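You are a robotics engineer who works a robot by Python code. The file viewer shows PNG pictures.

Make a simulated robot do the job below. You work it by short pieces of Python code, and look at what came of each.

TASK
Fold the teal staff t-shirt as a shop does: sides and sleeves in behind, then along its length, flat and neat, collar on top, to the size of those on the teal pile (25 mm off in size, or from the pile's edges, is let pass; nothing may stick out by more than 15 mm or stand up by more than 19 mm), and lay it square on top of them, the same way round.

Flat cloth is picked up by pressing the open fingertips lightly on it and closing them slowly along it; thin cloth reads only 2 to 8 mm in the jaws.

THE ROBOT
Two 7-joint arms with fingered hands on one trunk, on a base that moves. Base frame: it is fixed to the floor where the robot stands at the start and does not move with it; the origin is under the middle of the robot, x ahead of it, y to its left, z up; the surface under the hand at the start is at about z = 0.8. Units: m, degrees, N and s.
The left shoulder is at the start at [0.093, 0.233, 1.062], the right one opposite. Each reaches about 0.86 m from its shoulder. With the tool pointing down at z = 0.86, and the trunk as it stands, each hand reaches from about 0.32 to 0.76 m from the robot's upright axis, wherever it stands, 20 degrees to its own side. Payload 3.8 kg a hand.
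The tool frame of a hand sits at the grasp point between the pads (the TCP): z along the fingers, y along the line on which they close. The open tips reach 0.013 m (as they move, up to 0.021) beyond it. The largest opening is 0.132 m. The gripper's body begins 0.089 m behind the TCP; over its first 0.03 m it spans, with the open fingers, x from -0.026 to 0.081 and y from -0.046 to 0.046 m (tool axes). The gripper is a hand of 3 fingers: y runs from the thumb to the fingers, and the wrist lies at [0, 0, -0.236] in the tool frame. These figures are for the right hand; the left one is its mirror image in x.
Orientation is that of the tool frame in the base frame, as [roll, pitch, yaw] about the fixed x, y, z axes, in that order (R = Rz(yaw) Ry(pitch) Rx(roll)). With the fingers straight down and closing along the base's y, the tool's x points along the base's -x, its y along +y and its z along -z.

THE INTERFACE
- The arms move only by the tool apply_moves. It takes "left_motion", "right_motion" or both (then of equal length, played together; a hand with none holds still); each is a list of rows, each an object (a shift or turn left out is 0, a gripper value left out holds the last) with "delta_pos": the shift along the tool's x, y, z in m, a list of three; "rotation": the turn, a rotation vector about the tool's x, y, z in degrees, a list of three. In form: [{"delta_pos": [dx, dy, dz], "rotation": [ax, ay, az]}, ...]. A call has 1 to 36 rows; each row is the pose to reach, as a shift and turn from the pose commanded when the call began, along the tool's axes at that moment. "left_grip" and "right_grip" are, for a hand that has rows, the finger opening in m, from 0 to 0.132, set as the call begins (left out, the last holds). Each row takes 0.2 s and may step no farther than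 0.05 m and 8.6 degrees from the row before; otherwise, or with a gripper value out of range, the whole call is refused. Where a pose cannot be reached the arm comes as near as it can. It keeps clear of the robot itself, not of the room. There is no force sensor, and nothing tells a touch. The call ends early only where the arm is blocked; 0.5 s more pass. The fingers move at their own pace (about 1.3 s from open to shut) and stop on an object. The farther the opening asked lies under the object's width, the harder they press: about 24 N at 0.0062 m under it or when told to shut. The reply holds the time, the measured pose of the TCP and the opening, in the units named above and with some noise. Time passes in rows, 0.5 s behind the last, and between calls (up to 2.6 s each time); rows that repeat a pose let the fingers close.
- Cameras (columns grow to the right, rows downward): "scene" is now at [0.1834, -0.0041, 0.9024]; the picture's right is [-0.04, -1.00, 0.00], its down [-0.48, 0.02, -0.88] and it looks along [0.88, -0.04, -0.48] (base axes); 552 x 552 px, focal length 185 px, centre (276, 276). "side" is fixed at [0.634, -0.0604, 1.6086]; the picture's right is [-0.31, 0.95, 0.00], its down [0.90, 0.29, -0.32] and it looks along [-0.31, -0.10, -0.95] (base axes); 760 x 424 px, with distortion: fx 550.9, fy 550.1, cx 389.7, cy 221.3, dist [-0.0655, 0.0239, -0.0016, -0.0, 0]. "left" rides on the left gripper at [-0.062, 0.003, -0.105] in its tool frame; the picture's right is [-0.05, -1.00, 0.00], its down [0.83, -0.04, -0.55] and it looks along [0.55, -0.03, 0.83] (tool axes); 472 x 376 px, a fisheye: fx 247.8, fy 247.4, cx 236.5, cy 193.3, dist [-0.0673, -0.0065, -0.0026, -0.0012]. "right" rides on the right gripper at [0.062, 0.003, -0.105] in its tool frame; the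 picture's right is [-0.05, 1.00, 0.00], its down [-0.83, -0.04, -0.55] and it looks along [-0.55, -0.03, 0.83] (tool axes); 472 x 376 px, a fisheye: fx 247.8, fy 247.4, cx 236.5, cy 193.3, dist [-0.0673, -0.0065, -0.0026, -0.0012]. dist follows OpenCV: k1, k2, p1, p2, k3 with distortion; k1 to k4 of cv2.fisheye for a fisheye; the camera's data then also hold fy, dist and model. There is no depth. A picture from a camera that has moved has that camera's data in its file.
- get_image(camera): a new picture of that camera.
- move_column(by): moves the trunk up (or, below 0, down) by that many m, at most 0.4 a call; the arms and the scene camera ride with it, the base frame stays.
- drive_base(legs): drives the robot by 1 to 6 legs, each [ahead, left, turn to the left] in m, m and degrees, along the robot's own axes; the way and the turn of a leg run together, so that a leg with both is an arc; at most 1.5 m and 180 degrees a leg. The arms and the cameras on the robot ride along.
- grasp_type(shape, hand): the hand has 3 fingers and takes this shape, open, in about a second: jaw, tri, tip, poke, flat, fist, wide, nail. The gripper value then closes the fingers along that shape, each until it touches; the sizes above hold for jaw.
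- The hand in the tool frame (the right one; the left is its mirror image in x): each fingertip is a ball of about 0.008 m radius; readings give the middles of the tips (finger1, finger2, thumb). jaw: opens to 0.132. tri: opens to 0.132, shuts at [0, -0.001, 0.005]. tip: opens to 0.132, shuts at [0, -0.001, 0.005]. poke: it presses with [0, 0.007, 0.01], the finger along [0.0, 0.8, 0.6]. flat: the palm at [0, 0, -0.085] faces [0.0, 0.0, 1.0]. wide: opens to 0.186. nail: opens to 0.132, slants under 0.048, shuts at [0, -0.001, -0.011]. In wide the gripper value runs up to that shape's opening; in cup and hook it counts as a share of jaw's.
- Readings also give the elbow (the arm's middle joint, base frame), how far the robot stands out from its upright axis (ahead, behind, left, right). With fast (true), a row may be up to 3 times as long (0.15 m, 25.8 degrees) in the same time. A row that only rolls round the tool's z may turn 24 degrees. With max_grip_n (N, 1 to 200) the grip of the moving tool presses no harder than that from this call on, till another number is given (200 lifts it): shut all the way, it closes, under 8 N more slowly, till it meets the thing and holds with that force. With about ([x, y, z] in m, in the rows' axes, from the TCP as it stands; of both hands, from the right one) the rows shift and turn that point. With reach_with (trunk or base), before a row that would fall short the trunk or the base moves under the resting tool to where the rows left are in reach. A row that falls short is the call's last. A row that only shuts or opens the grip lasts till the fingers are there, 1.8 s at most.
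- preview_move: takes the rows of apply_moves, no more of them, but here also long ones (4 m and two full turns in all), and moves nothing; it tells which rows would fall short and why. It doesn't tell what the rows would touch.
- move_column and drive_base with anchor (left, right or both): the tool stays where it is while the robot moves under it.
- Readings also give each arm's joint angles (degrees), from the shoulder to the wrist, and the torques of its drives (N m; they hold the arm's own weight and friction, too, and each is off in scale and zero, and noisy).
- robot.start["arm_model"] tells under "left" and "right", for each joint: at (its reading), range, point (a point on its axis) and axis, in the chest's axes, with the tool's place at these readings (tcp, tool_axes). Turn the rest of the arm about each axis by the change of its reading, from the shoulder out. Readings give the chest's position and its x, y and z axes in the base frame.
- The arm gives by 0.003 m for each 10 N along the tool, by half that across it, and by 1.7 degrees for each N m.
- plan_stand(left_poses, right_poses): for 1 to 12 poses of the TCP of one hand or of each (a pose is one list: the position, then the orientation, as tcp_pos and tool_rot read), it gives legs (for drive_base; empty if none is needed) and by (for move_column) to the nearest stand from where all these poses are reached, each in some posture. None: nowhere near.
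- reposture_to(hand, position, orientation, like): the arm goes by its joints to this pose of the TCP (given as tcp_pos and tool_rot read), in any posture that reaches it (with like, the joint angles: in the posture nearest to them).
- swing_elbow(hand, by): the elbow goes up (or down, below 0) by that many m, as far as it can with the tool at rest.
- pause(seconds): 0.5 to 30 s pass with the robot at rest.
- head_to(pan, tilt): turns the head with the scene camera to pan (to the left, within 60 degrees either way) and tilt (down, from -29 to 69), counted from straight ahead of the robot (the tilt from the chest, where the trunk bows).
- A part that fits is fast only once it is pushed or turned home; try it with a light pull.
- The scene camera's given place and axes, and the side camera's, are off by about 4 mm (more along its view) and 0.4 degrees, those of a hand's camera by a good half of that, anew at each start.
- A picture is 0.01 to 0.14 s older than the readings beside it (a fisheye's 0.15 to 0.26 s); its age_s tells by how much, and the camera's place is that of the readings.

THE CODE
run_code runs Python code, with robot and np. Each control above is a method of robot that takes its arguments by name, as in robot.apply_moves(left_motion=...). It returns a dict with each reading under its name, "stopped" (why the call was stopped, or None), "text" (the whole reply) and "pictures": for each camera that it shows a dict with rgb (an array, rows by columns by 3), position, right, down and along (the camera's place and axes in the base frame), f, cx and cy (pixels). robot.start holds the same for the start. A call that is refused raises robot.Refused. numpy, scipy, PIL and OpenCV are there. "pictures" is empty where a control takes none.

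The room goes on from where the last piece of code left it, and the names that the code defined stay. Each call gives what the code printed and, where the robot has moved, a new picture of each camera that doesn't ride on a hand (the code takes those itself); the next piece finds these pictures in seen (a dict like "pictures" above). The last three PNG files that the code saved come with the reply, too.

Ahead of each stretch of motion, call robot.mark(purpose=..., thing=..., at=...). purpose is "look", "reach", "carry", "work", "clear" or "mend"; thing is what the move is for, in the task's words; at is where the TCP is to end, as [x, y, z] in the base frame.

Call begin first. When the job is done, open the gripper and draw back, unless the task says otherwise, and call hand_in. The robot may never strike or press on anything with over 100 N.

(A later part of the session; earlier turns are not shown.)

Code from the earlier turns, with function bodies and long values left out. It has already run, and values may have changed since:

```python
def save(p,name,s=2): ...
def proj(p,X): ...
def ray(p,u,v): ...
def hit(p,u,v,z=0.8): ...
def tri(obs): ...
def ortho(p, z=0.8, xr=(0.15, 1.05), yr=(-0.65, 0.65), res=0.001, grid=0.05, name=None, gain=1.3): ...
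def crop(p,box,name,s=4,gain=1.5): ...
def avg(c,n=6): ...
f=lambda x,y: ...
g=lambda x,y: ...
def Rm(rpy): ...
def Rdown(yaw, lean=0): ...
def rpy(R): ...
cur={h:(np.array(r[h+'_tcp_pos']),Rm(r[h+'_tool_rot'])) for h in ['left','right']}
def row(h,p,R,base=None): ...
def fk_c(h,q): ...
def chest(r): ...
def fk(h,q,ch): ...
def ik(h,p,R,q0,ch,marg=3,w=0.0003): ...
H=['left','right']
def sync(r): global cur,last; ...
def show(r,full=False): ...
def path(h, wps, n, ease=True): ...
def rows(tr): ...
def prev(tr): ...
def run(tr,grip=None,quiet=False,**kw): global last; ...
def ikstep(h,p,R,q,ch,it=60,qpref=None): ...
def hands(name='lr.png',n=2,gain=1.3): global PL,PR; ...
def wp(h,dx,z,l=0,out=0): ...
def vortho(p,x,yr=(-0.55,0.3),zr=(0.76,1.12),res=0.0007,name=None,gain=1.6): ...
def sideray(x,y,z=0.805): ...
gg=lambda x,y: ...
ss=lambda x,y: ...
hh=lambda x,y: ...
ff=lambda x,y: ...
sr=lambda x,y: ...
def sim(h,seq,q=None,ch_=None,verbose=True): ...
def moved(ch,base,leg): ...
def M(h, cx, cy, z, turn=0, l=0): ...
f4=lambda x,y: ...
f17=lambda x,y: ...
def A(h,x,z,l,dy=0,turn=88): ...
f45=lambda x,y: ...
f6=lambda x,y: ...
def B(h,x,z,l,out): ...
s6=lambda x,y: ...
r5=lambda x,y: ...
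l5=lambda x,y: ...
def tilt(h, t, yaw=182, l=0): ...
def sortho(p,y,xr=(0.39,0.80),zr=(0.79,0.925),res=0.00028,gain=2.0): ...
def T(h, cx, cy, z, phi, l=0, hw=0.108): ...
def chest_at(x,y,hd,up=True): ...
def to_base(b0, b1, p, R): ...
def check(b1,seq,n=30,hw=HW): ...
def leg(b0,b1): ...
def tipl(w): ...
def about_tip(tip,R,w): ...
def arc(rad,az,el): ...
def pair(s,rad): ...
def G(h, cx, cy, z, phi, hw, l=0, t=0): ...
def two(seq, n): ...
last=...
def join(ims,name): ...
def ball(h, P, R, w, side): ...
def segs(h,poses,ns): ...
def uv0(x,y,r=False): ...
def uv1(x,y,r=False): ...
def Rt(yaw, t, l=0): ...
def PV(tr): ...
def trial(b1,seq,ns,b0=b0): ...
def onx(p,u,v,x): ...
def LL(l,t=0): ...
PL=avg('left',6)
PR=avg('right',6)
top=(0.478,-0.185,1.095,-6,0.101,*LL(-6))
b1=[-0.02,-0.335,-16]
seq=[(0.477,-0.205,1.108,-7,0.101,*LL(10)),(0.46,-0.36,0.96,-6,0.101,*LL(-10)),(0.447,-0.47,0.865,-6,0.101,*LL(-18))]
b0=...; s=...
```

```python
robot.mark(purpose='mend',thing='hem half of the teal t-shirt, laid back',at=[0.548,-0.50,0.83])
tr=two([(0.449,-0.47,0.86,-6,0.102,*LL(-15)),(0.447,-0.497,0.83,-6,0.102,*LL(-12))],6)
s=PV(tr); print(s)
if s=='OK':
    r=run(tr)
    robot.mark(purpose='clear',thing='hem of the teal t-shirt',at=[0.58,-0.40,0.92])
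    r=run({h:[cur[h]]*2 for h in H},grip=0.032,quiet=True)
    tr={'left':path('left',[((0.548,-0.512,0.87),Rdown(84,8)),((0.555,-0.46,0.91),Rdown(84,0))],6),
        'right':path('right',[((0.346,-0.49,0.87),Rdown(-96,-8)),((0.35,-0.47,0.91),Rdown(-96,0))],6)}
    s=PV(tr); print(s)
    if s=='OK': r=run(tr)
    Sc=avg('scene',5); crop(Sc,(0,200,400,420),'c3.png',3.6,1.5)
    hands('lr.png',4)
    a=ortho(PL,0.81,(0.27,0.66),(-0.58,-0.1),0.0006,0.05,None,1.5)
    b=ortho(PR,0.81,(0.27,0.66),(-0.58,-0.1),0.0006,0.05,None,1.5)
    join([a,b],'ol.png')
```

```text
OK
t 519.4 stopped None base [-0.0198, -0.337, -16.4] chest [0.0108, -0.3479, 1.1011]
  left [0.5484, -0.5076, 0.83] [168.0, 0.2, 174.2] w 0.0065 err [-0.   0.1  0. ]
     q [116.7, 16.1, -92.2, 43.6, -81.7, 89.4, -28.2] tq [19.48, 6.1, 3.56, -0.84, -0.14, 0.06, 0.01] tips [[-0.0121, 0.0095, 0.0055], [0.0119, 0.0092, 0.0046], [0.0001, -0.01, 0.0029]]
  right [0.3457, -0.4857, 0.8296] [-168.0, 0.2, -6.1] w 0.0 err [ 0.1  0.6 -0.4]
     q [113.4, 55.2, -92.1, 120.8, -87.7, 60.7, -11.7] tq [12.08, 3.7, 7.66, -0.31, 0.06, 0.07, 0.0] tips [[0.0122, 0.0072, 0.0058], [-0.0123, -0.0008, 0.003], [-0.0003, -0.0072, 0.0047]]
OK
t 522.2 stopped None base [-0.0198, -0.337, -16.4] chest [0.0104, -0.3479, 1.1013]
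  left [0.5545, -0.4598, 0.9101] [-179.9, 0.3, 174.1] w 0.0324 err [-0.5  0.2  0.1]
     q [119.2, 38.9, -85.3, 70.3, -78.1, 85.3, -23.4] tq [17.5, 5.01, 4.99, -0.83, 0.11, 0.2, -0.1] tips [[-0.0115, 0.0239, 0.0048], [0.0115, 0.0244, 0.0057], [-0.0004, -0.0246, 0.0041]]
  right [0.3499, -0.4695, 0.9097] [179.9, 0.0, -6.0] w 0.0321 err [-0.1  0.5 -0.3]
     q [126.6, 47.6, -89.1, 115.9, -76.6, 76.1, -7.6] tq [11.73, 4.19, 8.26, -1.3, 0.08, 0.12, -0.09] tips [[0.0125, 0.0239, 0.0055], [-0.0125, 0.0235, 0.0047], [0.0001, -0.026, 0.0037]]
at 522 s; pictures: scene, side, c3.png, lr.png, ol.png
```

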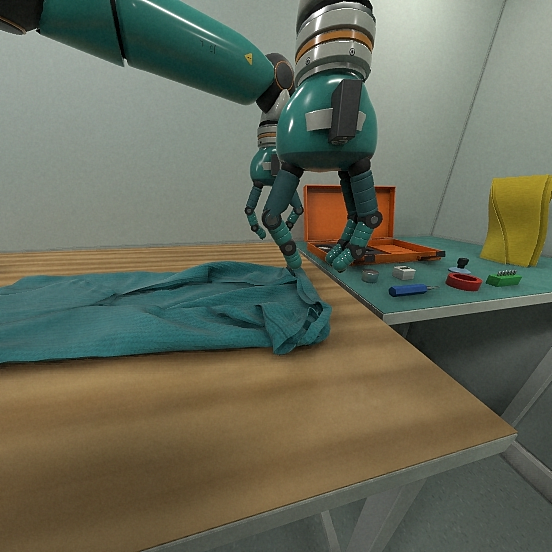

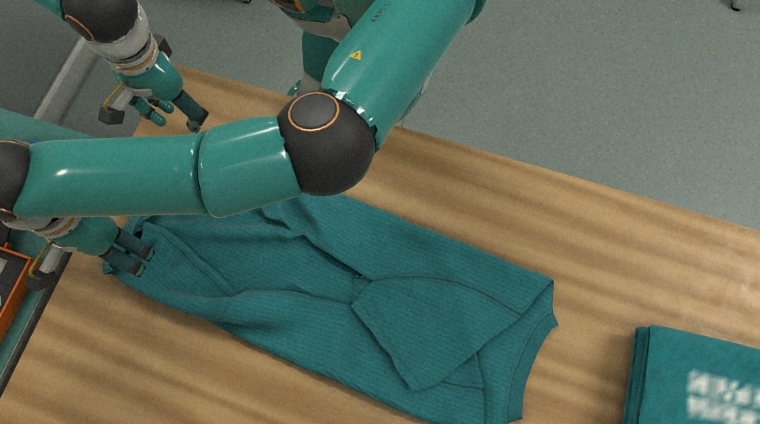

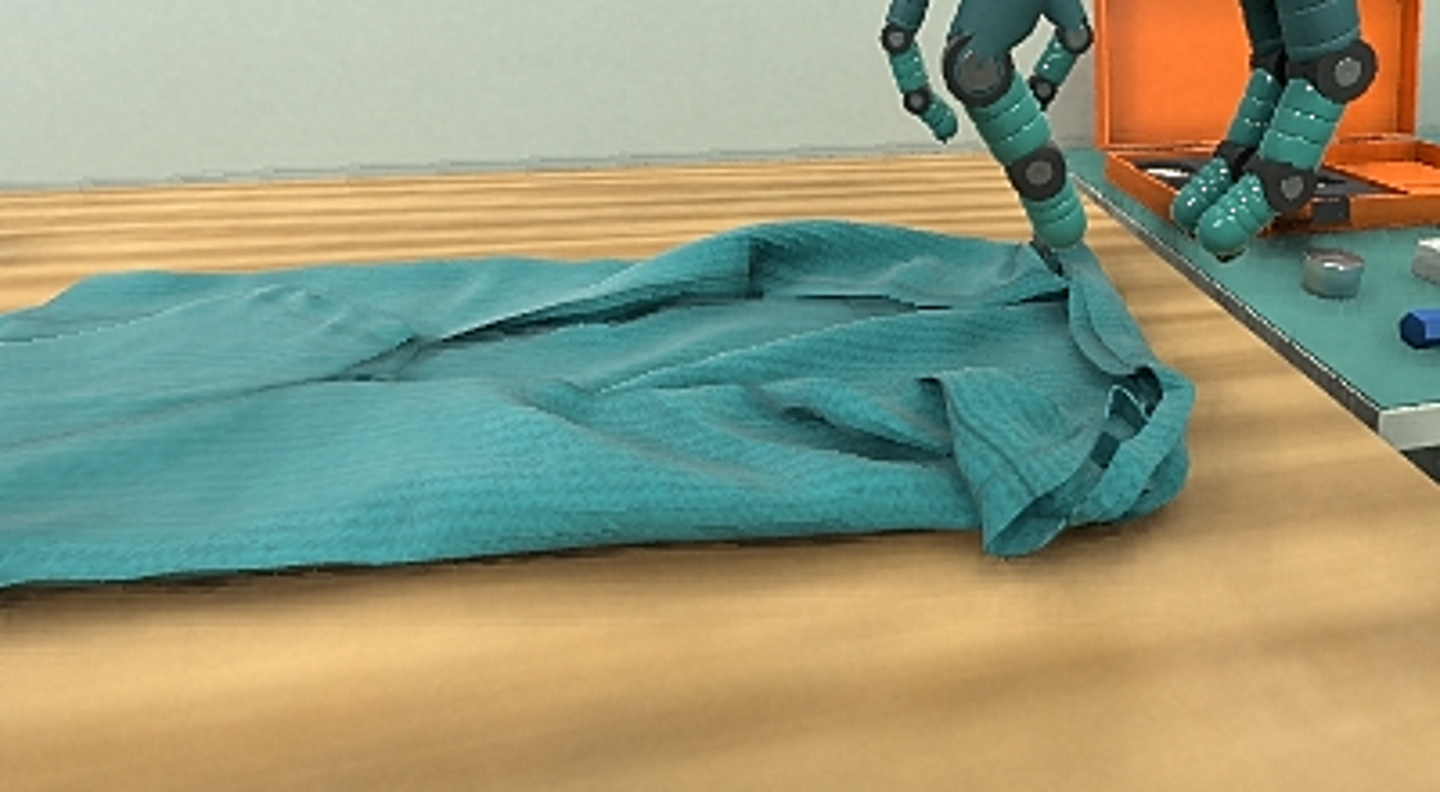

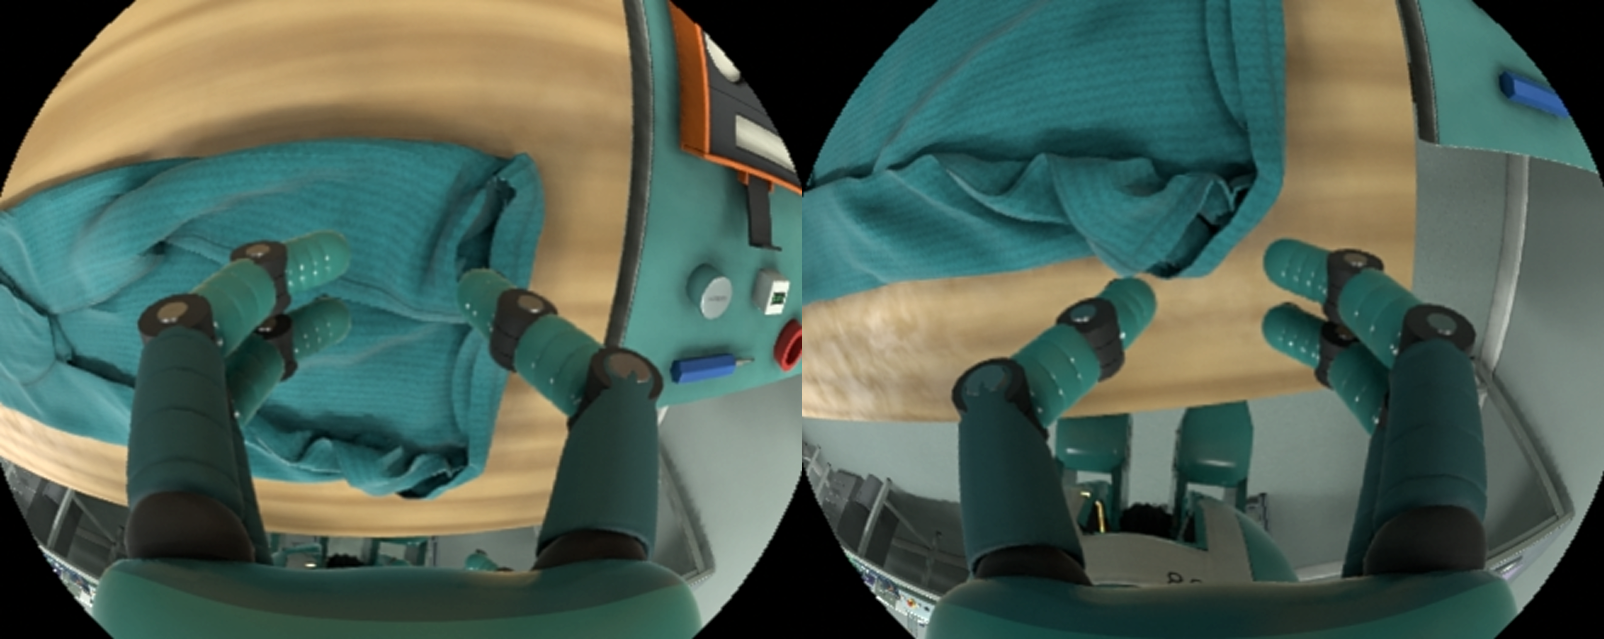

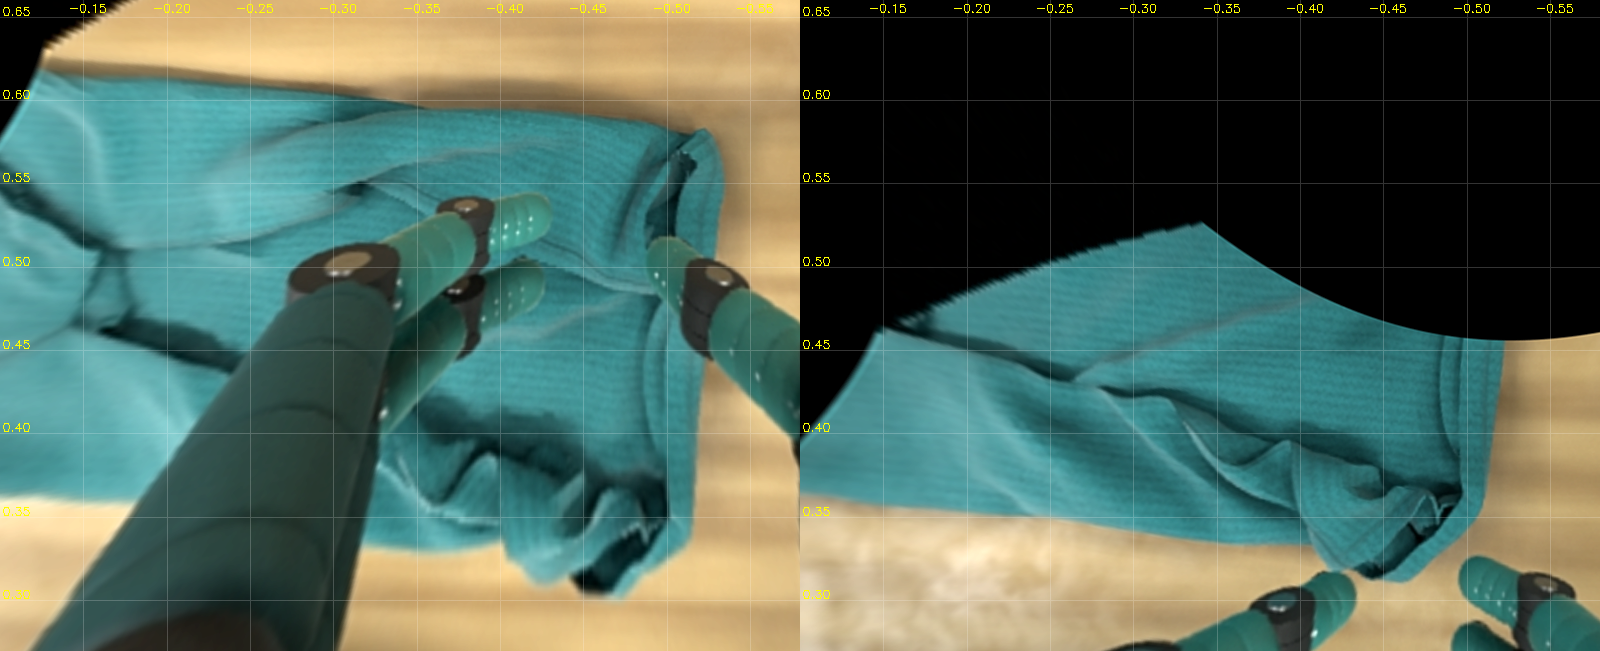

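```python
robot.mark(purpose='mend',thing='crumpled corner of the near side flap',at=[0.347,-0.432,0.87])
tr={'left':path('left',[((0.57,-0.36,0.91),Rdown(125,0)),((0.565,-0.315,0.885),Rdown(174,0))],11),
    'right':path('right',[((0.348,-0.45,0.90),Rdown(-60,0)),((0.347,-0.432,0.872),Rdown(-17,0))],11)}
s=PV(tr); print(s)
if s=='OK':
    r=run(tr,grip=0.028)
    Sc=avg('scene',6); crop(Sc,(130,230,350,370),'c3.png',6,1.6)
    hands('lr.png',5)
    a=ortho(PL,0.82,(0.43,0.66),(-0.45,-0.15),0.0004,0.025,None,1.6)
    b=ortho(PR,0.82,(0.27,0.50),(-0.56,-0.30),0.0004,0.025,None,1.6)
    join([a,b],'ol.png')
```

```text
OK
Traceback (most recent call last):
  File "code188", line 6, in <module>
    r=run(tr,grip=0.028)
  File "code7", line 36, in run
    r=robot.apply_moves(**a,**kw); last=r
Refused: row 6 steps farther than a row can; nothing moved
at 522 s; pictures: scene, side
```

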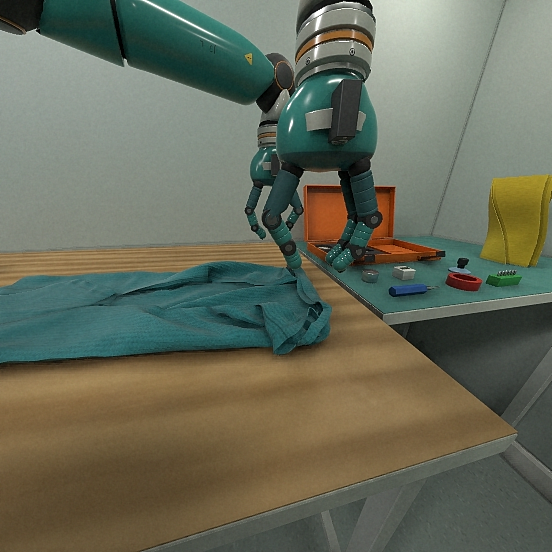

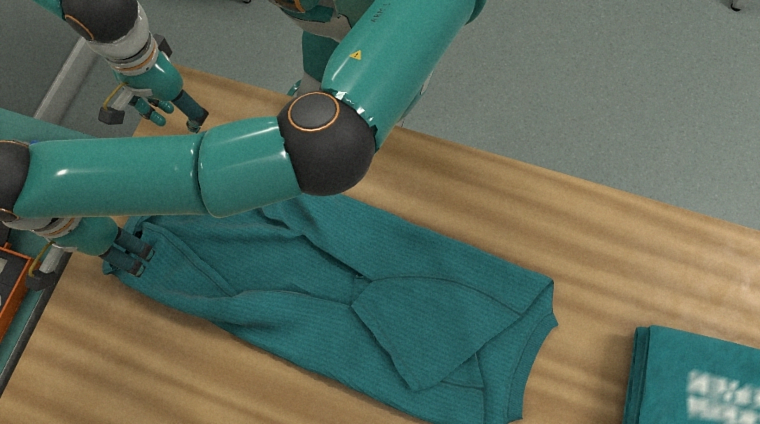

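```python
tr={'left':path('left',[((0.57,-0.36,0.91),Rdown(125,0)),((0.565,-0.315,0.885),Rdown(174,0))],15),
    'right':path('right',[((0.348,-0.45,0.90),Rdown(-60,0)),((0.347,-0.432,0.872),Rdown(-17,0))],15)}
r=run(tr,grip=0.028)
Sc=avg('scene',6); crop(Sc,(130,230,350,370),'c3.png',6,1.6)
hands('lr.png',5)
a=ortho(PL,0.82,(0.43,0.66),(-0.45,-0.15),0.0004,0.025,None,1.6)
b=ortho(PR,0.82,(0.27,0.50),(-0.56,-0.30),0.0004,0.025,None,1.6)
join([a,b],'ol.png')
```

```text
t 525.7 stopped None base [-0.0198, -0.3371, -16.4] chest [0.0112, -0.3479, 1.1001]
  left [0.565, -0.3148, 0.8851] [180.0, -0.1, -96.0] w 0.0294 err [0.  0.2 0.1]
     q [118.2, 62.2, -93.6, 90.6, -76.5, 77.5, 61.6] tq [15.5, 4.18, 5.28, -0.93, 0.13, 0.24, -0.13] tips [[-0.0114, 0.023, 0.0045], [0.0115, 0.0228, 0.0065], [-0.0001, -0.0234, 0.004]]
  right [0.3469, -0.4313, 0.872] [180.0, -0.2, 73.0] w 0.0293 err [-0.1  0.7  0. ]
     q [120.7, 39.8, -86.4, 113.9, -83.3, 77.3, -80.3] tq [11.97, 4.28, 8.1, -0.87, 0.05, 0.08, -0.02] tips [[0.0117, 0.0221, 0.0056], [-0.012, 0.0215, 0.0042], [-0.0002, -0.0223, 0.004]]
at 526 s; pictures: scene, side, c3.png, lr.png, ol.png
```

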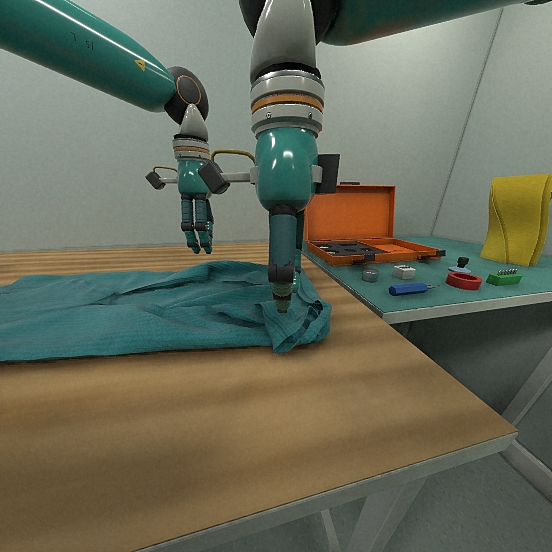

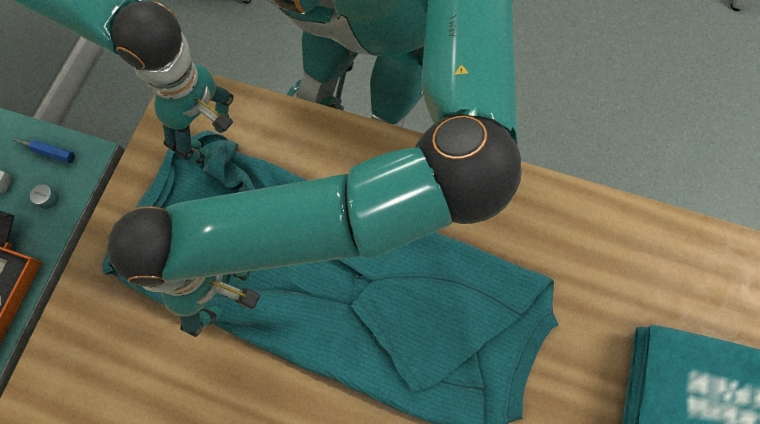

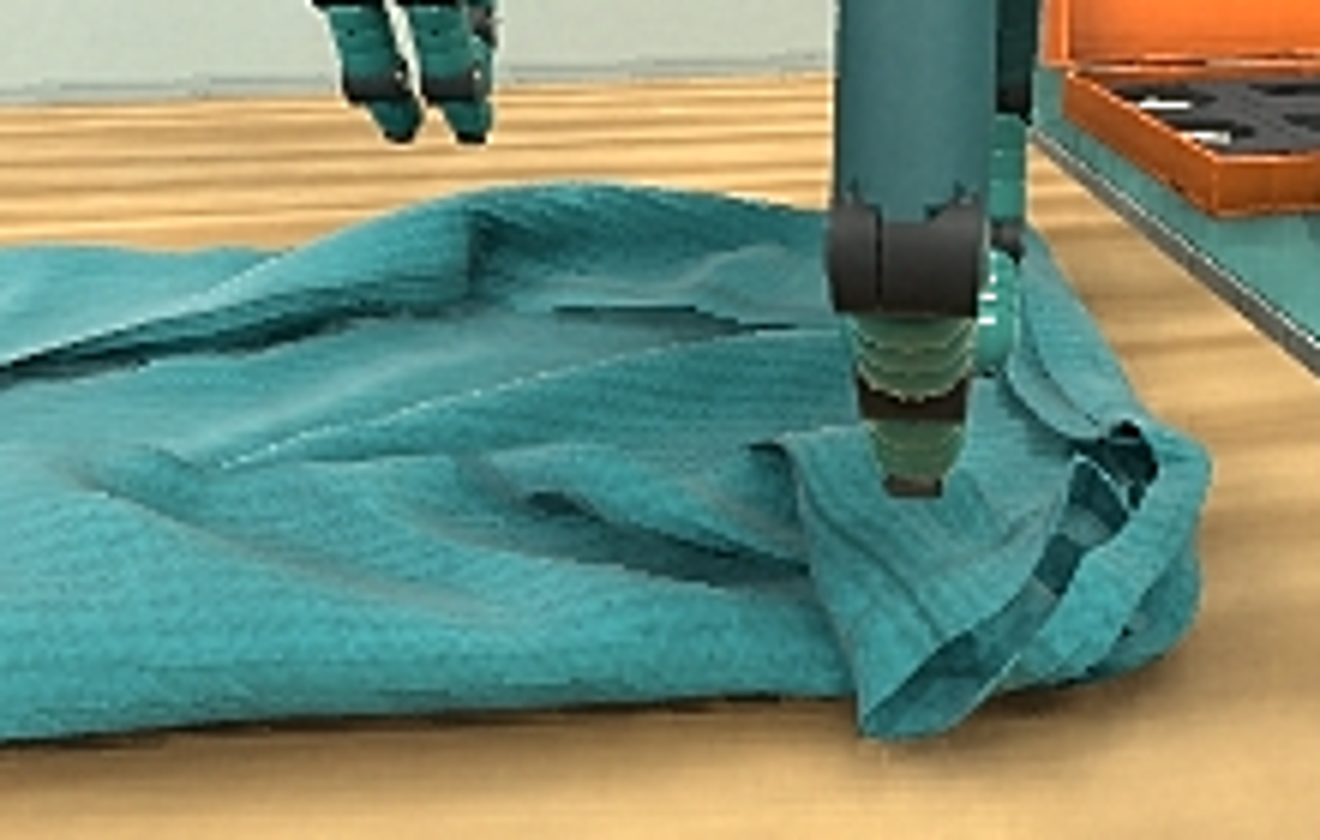

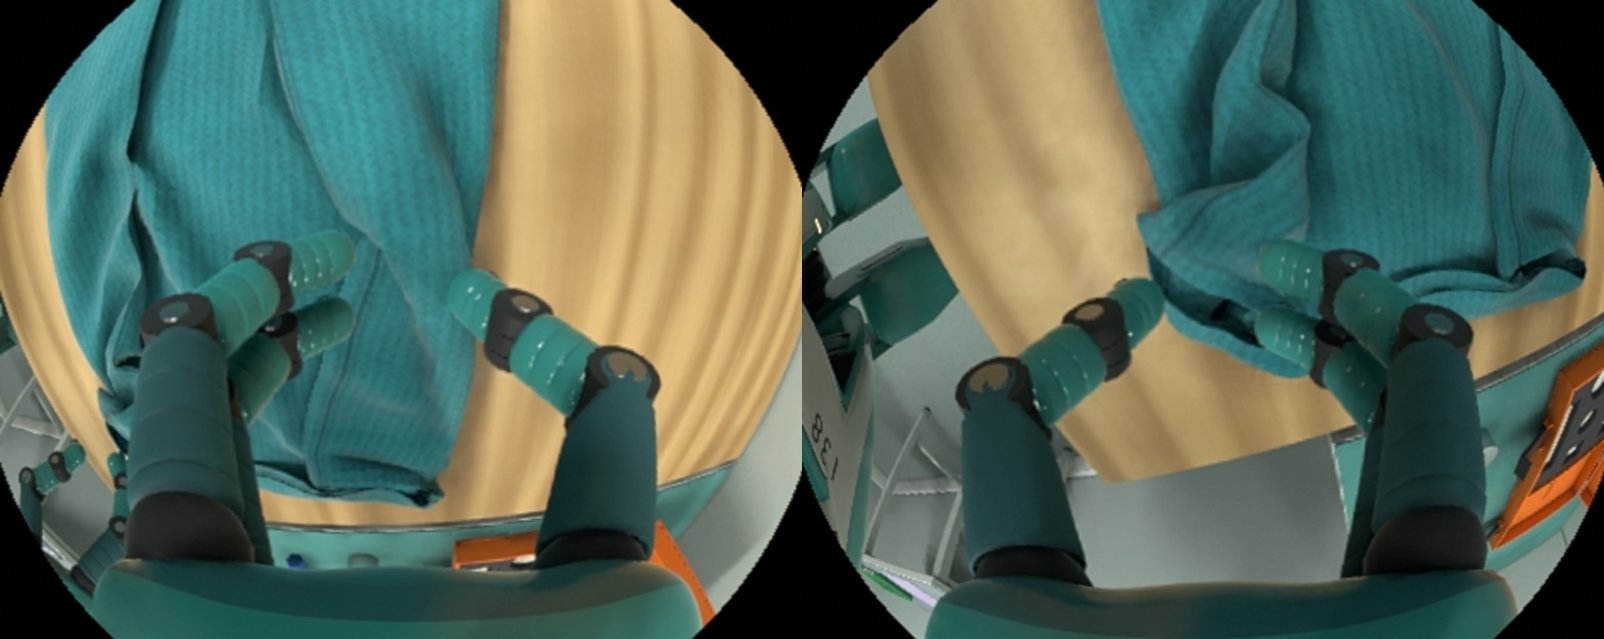

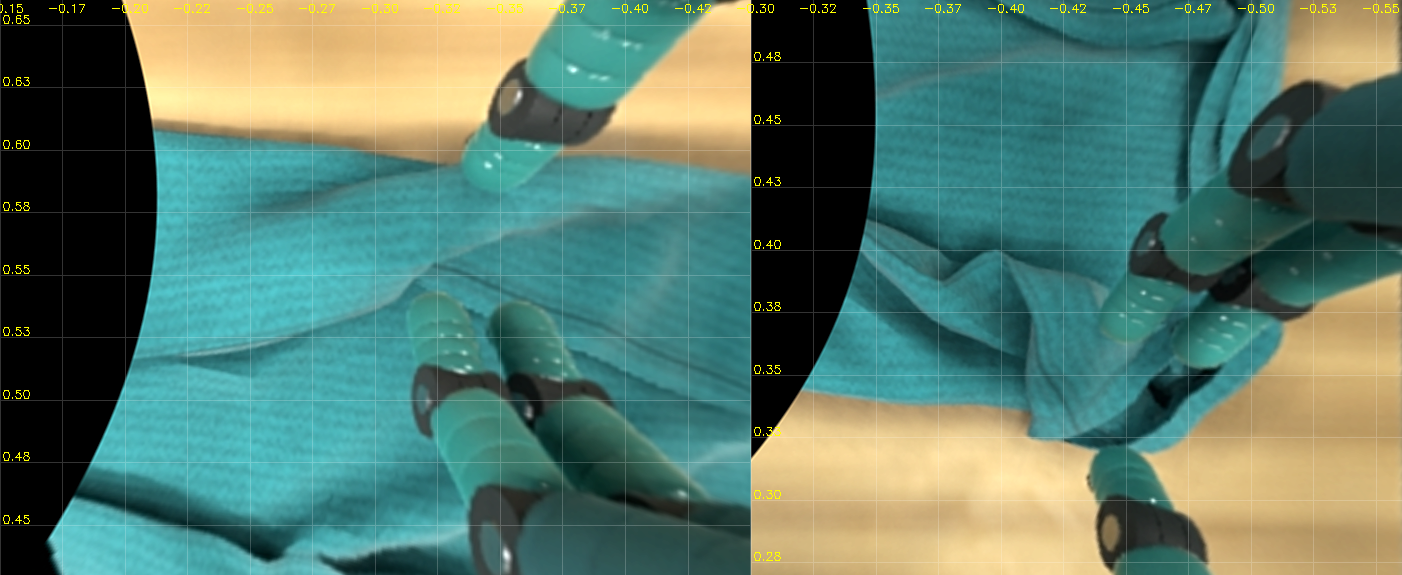

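```python
pL=np.array([0.547,-0.347,0.8175]); pR=np.array([0.337,-0.422,0.819])
RL=Rdown(165,-4); RR=Rdown(-17,6)
robot.mark(purpose='mend',thing='near flap corner and far flap edge',at=pR.tolist())
tr={'left':path('left',[(pL+[0,0,0.035],RL),(pL,RL)],7),'right':path('right',[(pR+[0,0,0.03],RR),(pR,RR)],7)}
s=PV(tr); print(s)
if s=='OK':
    r=run(tr)
    r=run({h:[cur[h]]*5 for h in H},grip=0,max_grip_n=7.5,quiet=True)
    r=run({'left':path('left',[(pL+[-0.012,0,0.016],RL)],4),'right':path('right',[(pR+[0.005,-0.008,0.04],RR)],4)},grip=0,max_grip_n=9)
    Sc=avg('scene',6); crop(Sc,(130,220,350,370),'c3.png',6,1.6)
    hands('lr.png',4)
```

```text
OK
t 527.5 stopped None base [-0.0198, -0.337, -16.4] chest [0.0104, -0.3479, 1.1014]
  left [0.5469, -0.3468, 0.8186] [-176.0, -0.1, -105.1] w 0.0295 err [-0.1  0.2  1.1]
     q [112.8, 57.2, -95.4, 95.1, -86.5, 68.8, 62.7] tq [14.97, 4.68, 4.76, -0.41, 0.04, 0.16, -0.09] tips [[-0.0114, 0.023, 0.0045], [0.0125, 0.0221, 0.0057], [-0.0001, -0.0234, 0.004]]
  right [0.3363, -0.4215, 0.819] [174.0, -0.1, 73.0] w 0.0293 err [-0.7  0.5  0. ]
     q [118.2, 35.0, -92.7, 118.1, -96.7, 73.4, -69.6] tq [12.04, 4.06, 7.94, -0.25, 0.1, 0.2, -0.08] tips [[0.0117, 0.0221, 0.0056], [-0.012, 0.0215, 0.0042], [-0.0002, -0.0223, 0.004]]
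t 530.3 stopped None base [-0.0198, -0.3371, -16.4] chest [0.0109, -0.348, 1.1012]
  left [0.5346, -0.3472, 0.8337] [-175.9, 0.0, -105.1] w 0.0 err [-0.4 -0.2  0.2]
     q [114.3, 58.6, -94.8, 98.6, -86.1, 70.1, 65.0] tq [15.54, 5.2, 5.25, 0.11, 0.03, 0.18, 0.01] tips [[-0.0117, 0.0056, 0.0066], [0.012, 0.0055, 0.0061], [0.0001, -0.0122, 0.0052]]
  right [0.3414, -0.4296, 0.8589] [174.0, -0.2, 73.0] w 0.0 err [-0.6  0.4 -0.1]
     q [121.3, 38.4, -89.1, 119.0, -91.3, 75.9, -72.5] tq [12.2, 3.6, 7.88, -0.77, -0.03, 0.16, 0.01] tips [[0.012, 0.0017, 0.0053], [-0.012, 0.0028, 0.0065], [-0.0002, -0.0031, 0.0043]]
at 530 s; pictures: scene, side, c3.png, lr.png
```

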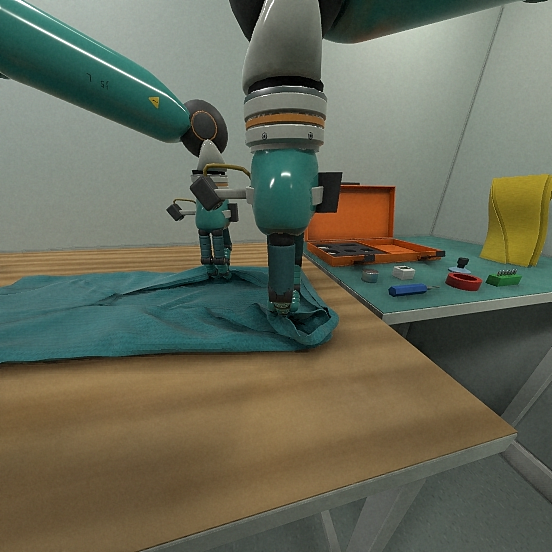

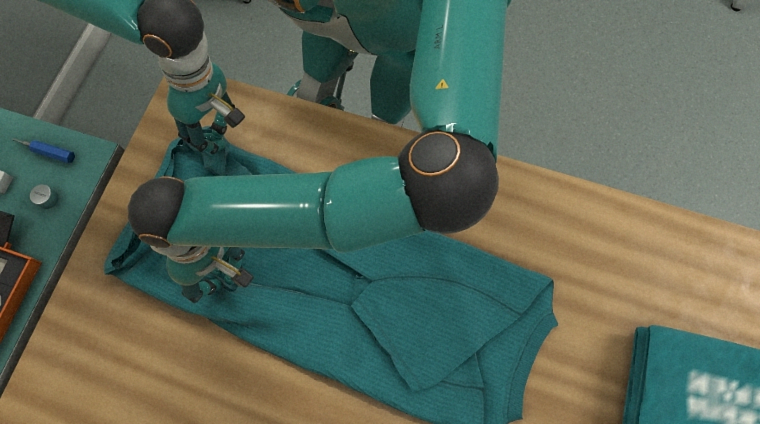

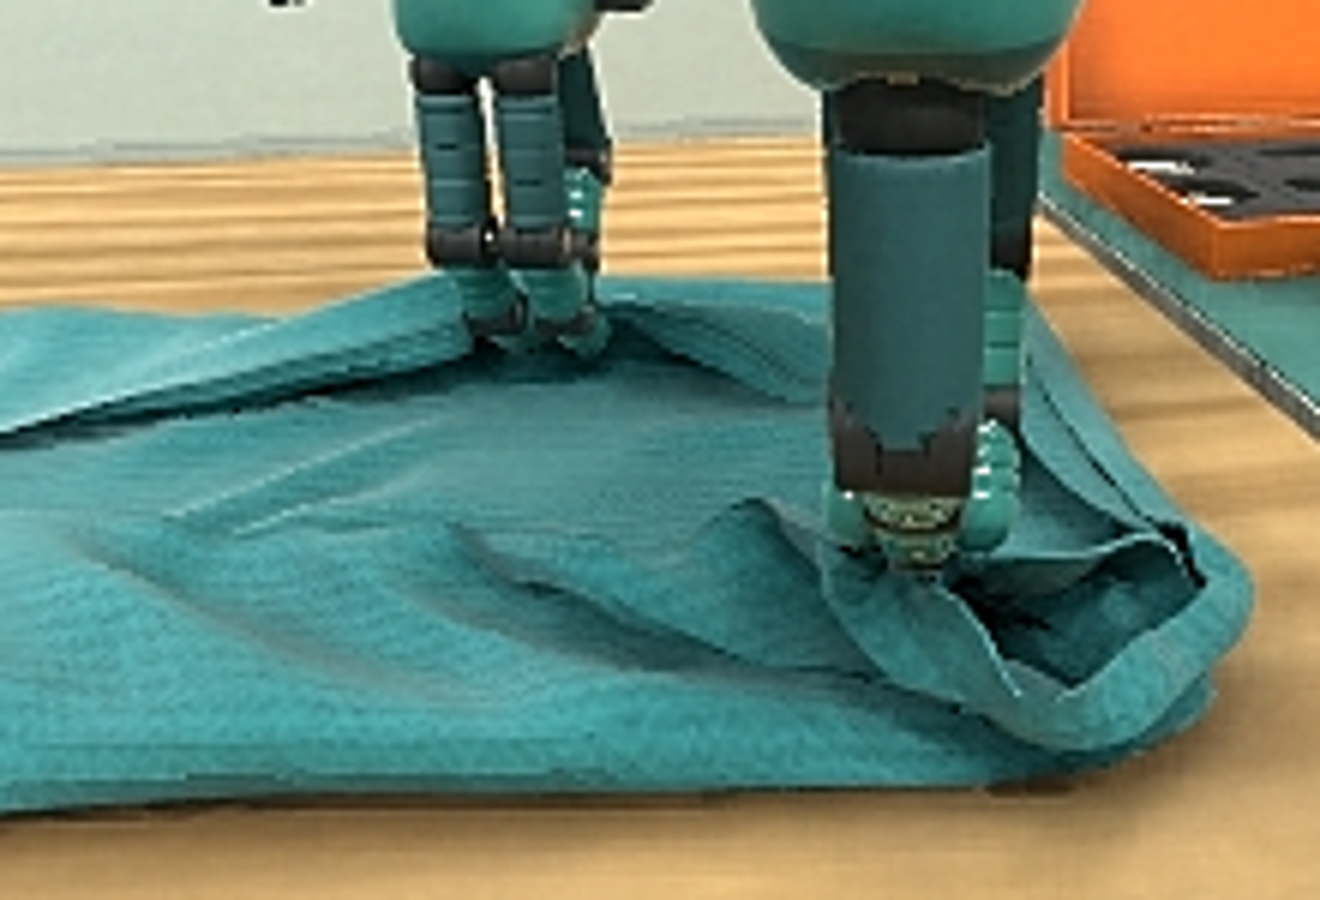

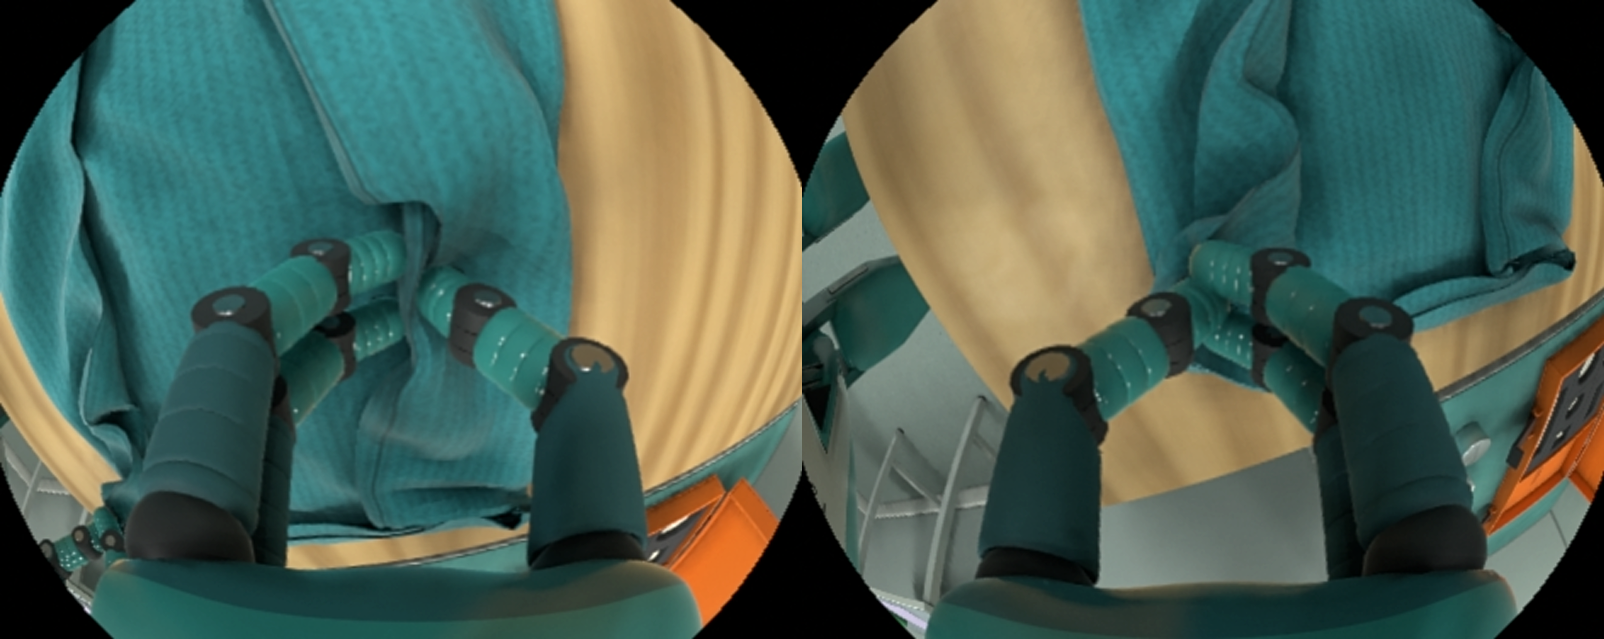

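```python
robot.mark(purpose='mend',thing='near flap corner and far flap edge',at=[0.41,-0.535,0.84])
tr={'left':path('left',[((0.502,-0.349,0.829),Rdown(170,-8))],10),'right':path('right',[((0.37,-0.47,0.885),Rdown(-30,0)),((0.40,-0.515,0.865),Rdown(-45,-8)),((0.41,-0.533,0.84),Rdown(-51,-14))],10)}
s=PV(tr); print(s)
if s=='OK':
    r=run(tr)
    Sc=avg('scene',6); crop(Sc,(130,220,370,370),'c3.png',6,1.6)
    hands('lr.png',4)
    a=ortho(PL,0.81,(0.28,0.66),(-0.58,-0.15),0.0006,0.05,None,1.6)
    b=ortho(PR,0.81,(0.28,0.66),(-0.60,-0.25),0.0006,0.05,None,1.6)
    join([a,b],'ol.png')
```

```text
OK
t 532.8 stopped None base [-0.0198, -0.3371, -16.4] chest [0.0115, -0.3478, 1.0994]
  left [0.5023, -0.3484, 0.8294] [-172.2, 0.1, -100.0] w 0.0 err [0.3 0.6 0.4]
     q [116.4, 59.9, -97.2, 109.0, -92.7, 68.2, 81.2] tq [13.79, 3.9, 5.15, 0.03, 0.05, 0.16, -0.07] tips [[-0.0117, 0.0056, 0.0066], [0.012, 0.0055, 0.0061], [0.0001, -0.0122, 0.0052]]
  right [0.4103, -0.5333, 0.8398] [-166.3, 0.1, 39.0] w 0.0 err [ 0.3 -0.3 -0.2]
     q [110.9, 51.9, -87.0, 96.6, -71.9, 74.8, -80.5] tq [13.05, 4.32, 8.47, -0.83, 0.26, 0.1, -0.1] tips [[0.012, 0.0017, 0.0053], [-0.012, 0.0028, 0.0065], [-0.0002, -0.0031, 0.0043]]
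at 533 s; pictures: scene, side, c3.png, lr.png, ol.png
```

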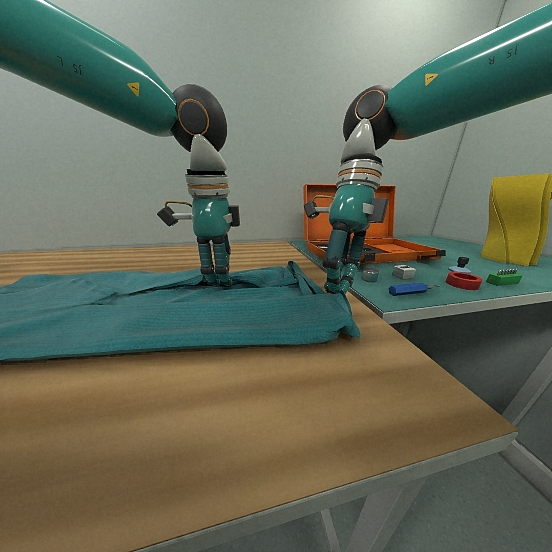

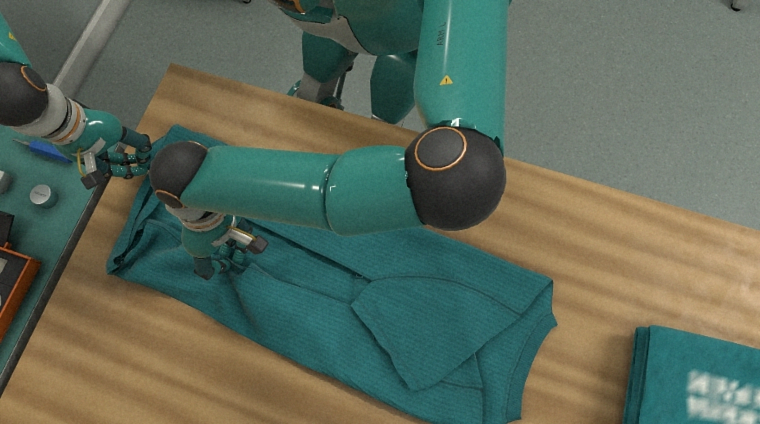

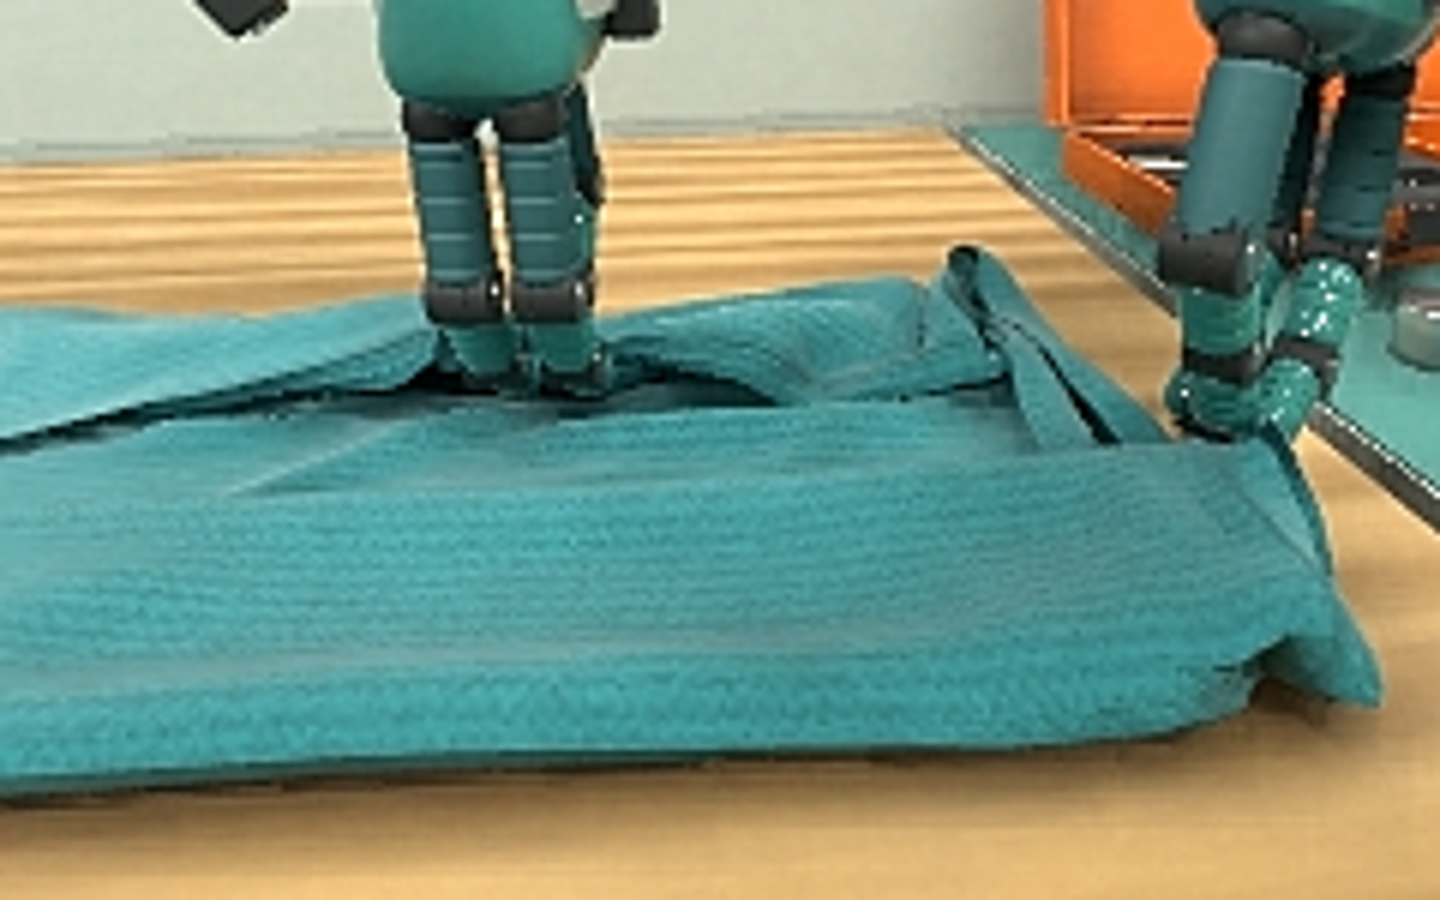

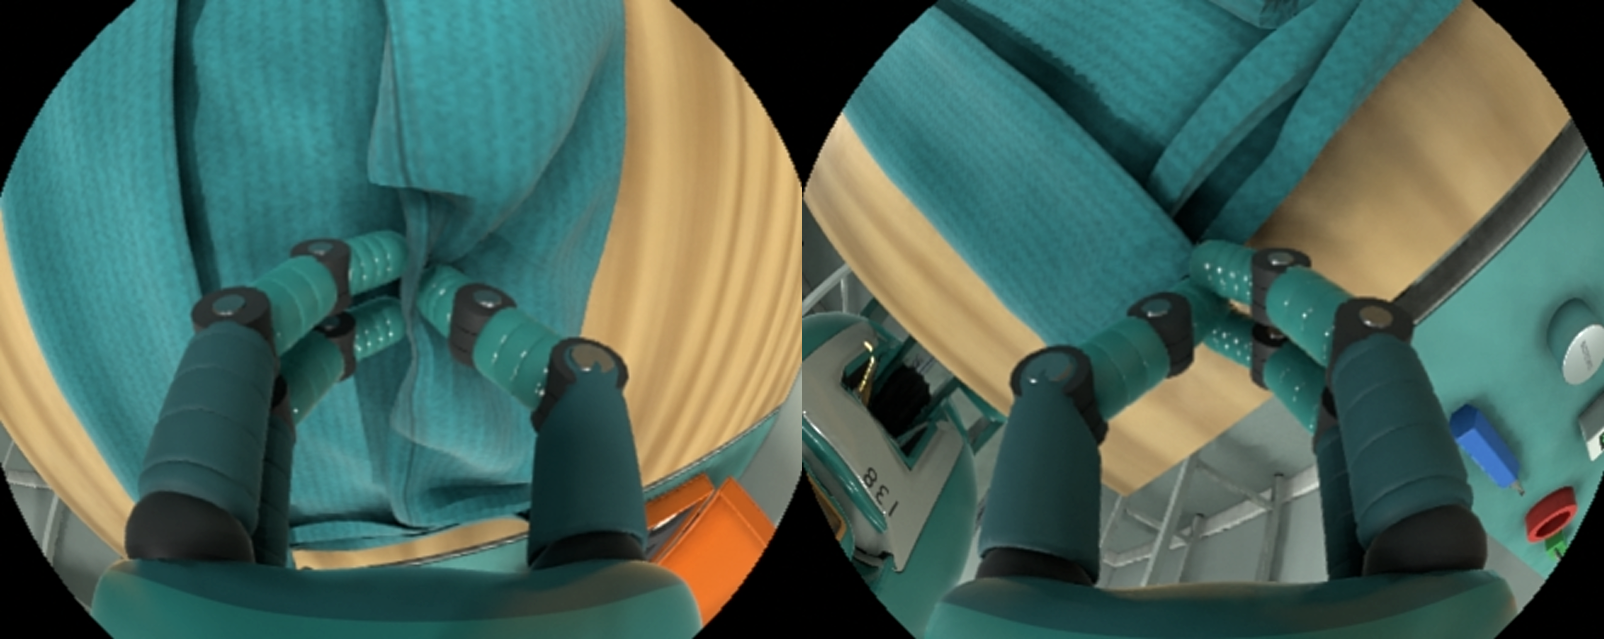

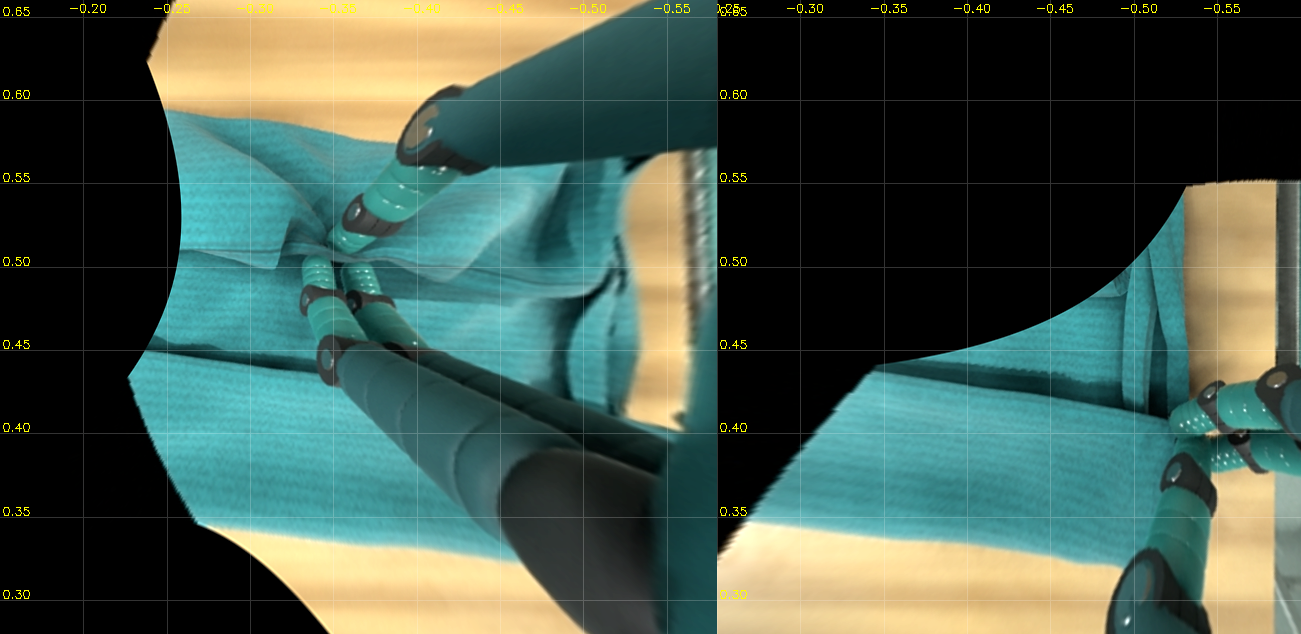

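```python
tr={'left':path('left',[((0.506,-0.349,0.824),Rdown(170,-8))],2),'right':path('right',[((0.416,-0.54,0.826),Rdown(-51,-16))],2)}
r=run(tr,quiet=True)
robot.mark(purpose='clear',thing='side flaps of the teal t-shirt',at=[0.54,-0.40,0.89])
r=run({h:[cur[h]]*2 for h in H},grip=0.03,quiet=True)
tr={'left':path('left',[((0.506,-0.349,0.86),Rdown(170,-4)),((0.535,-0.33,0.895),Rdown(174,0))],7),
    'right':path('right',[((0.42,-0.545,0.86),Rdown(-56,-10)),((0.40,-0.50,0.895),Rdown(-96,-8))],7)}
s=PV(tr); print(s)
if s=='OK': r=run(tr)
Sc=avg('scene',6); crop(Sc,(130,220,390,370),'c3.png',5.5,1.6)
hands('lr.png',4)
a=ortho(PL,0.81,(0.28,0.66),(-0.58,-0.12),0.0006,0.05,None,1.6)
b=ortho(PR,0.81,(0.28,0.66),(-0.60,-0.25),0.0006,0.05,None,1.6)
join([a,b],'ol.png')
```

```text
OK
Traceback (most recent call last):
  File "code192", line 8, in <module>
    if s=='OK': r=run(tr)
                  ~~~^^^^
  File "code7", line 36, in run
    r=robot.apply_moves(**a,**kw); last=r
Refused: row 4 steps farther than a row can; nothing moved
at 535 s; pictures: scene, side
```

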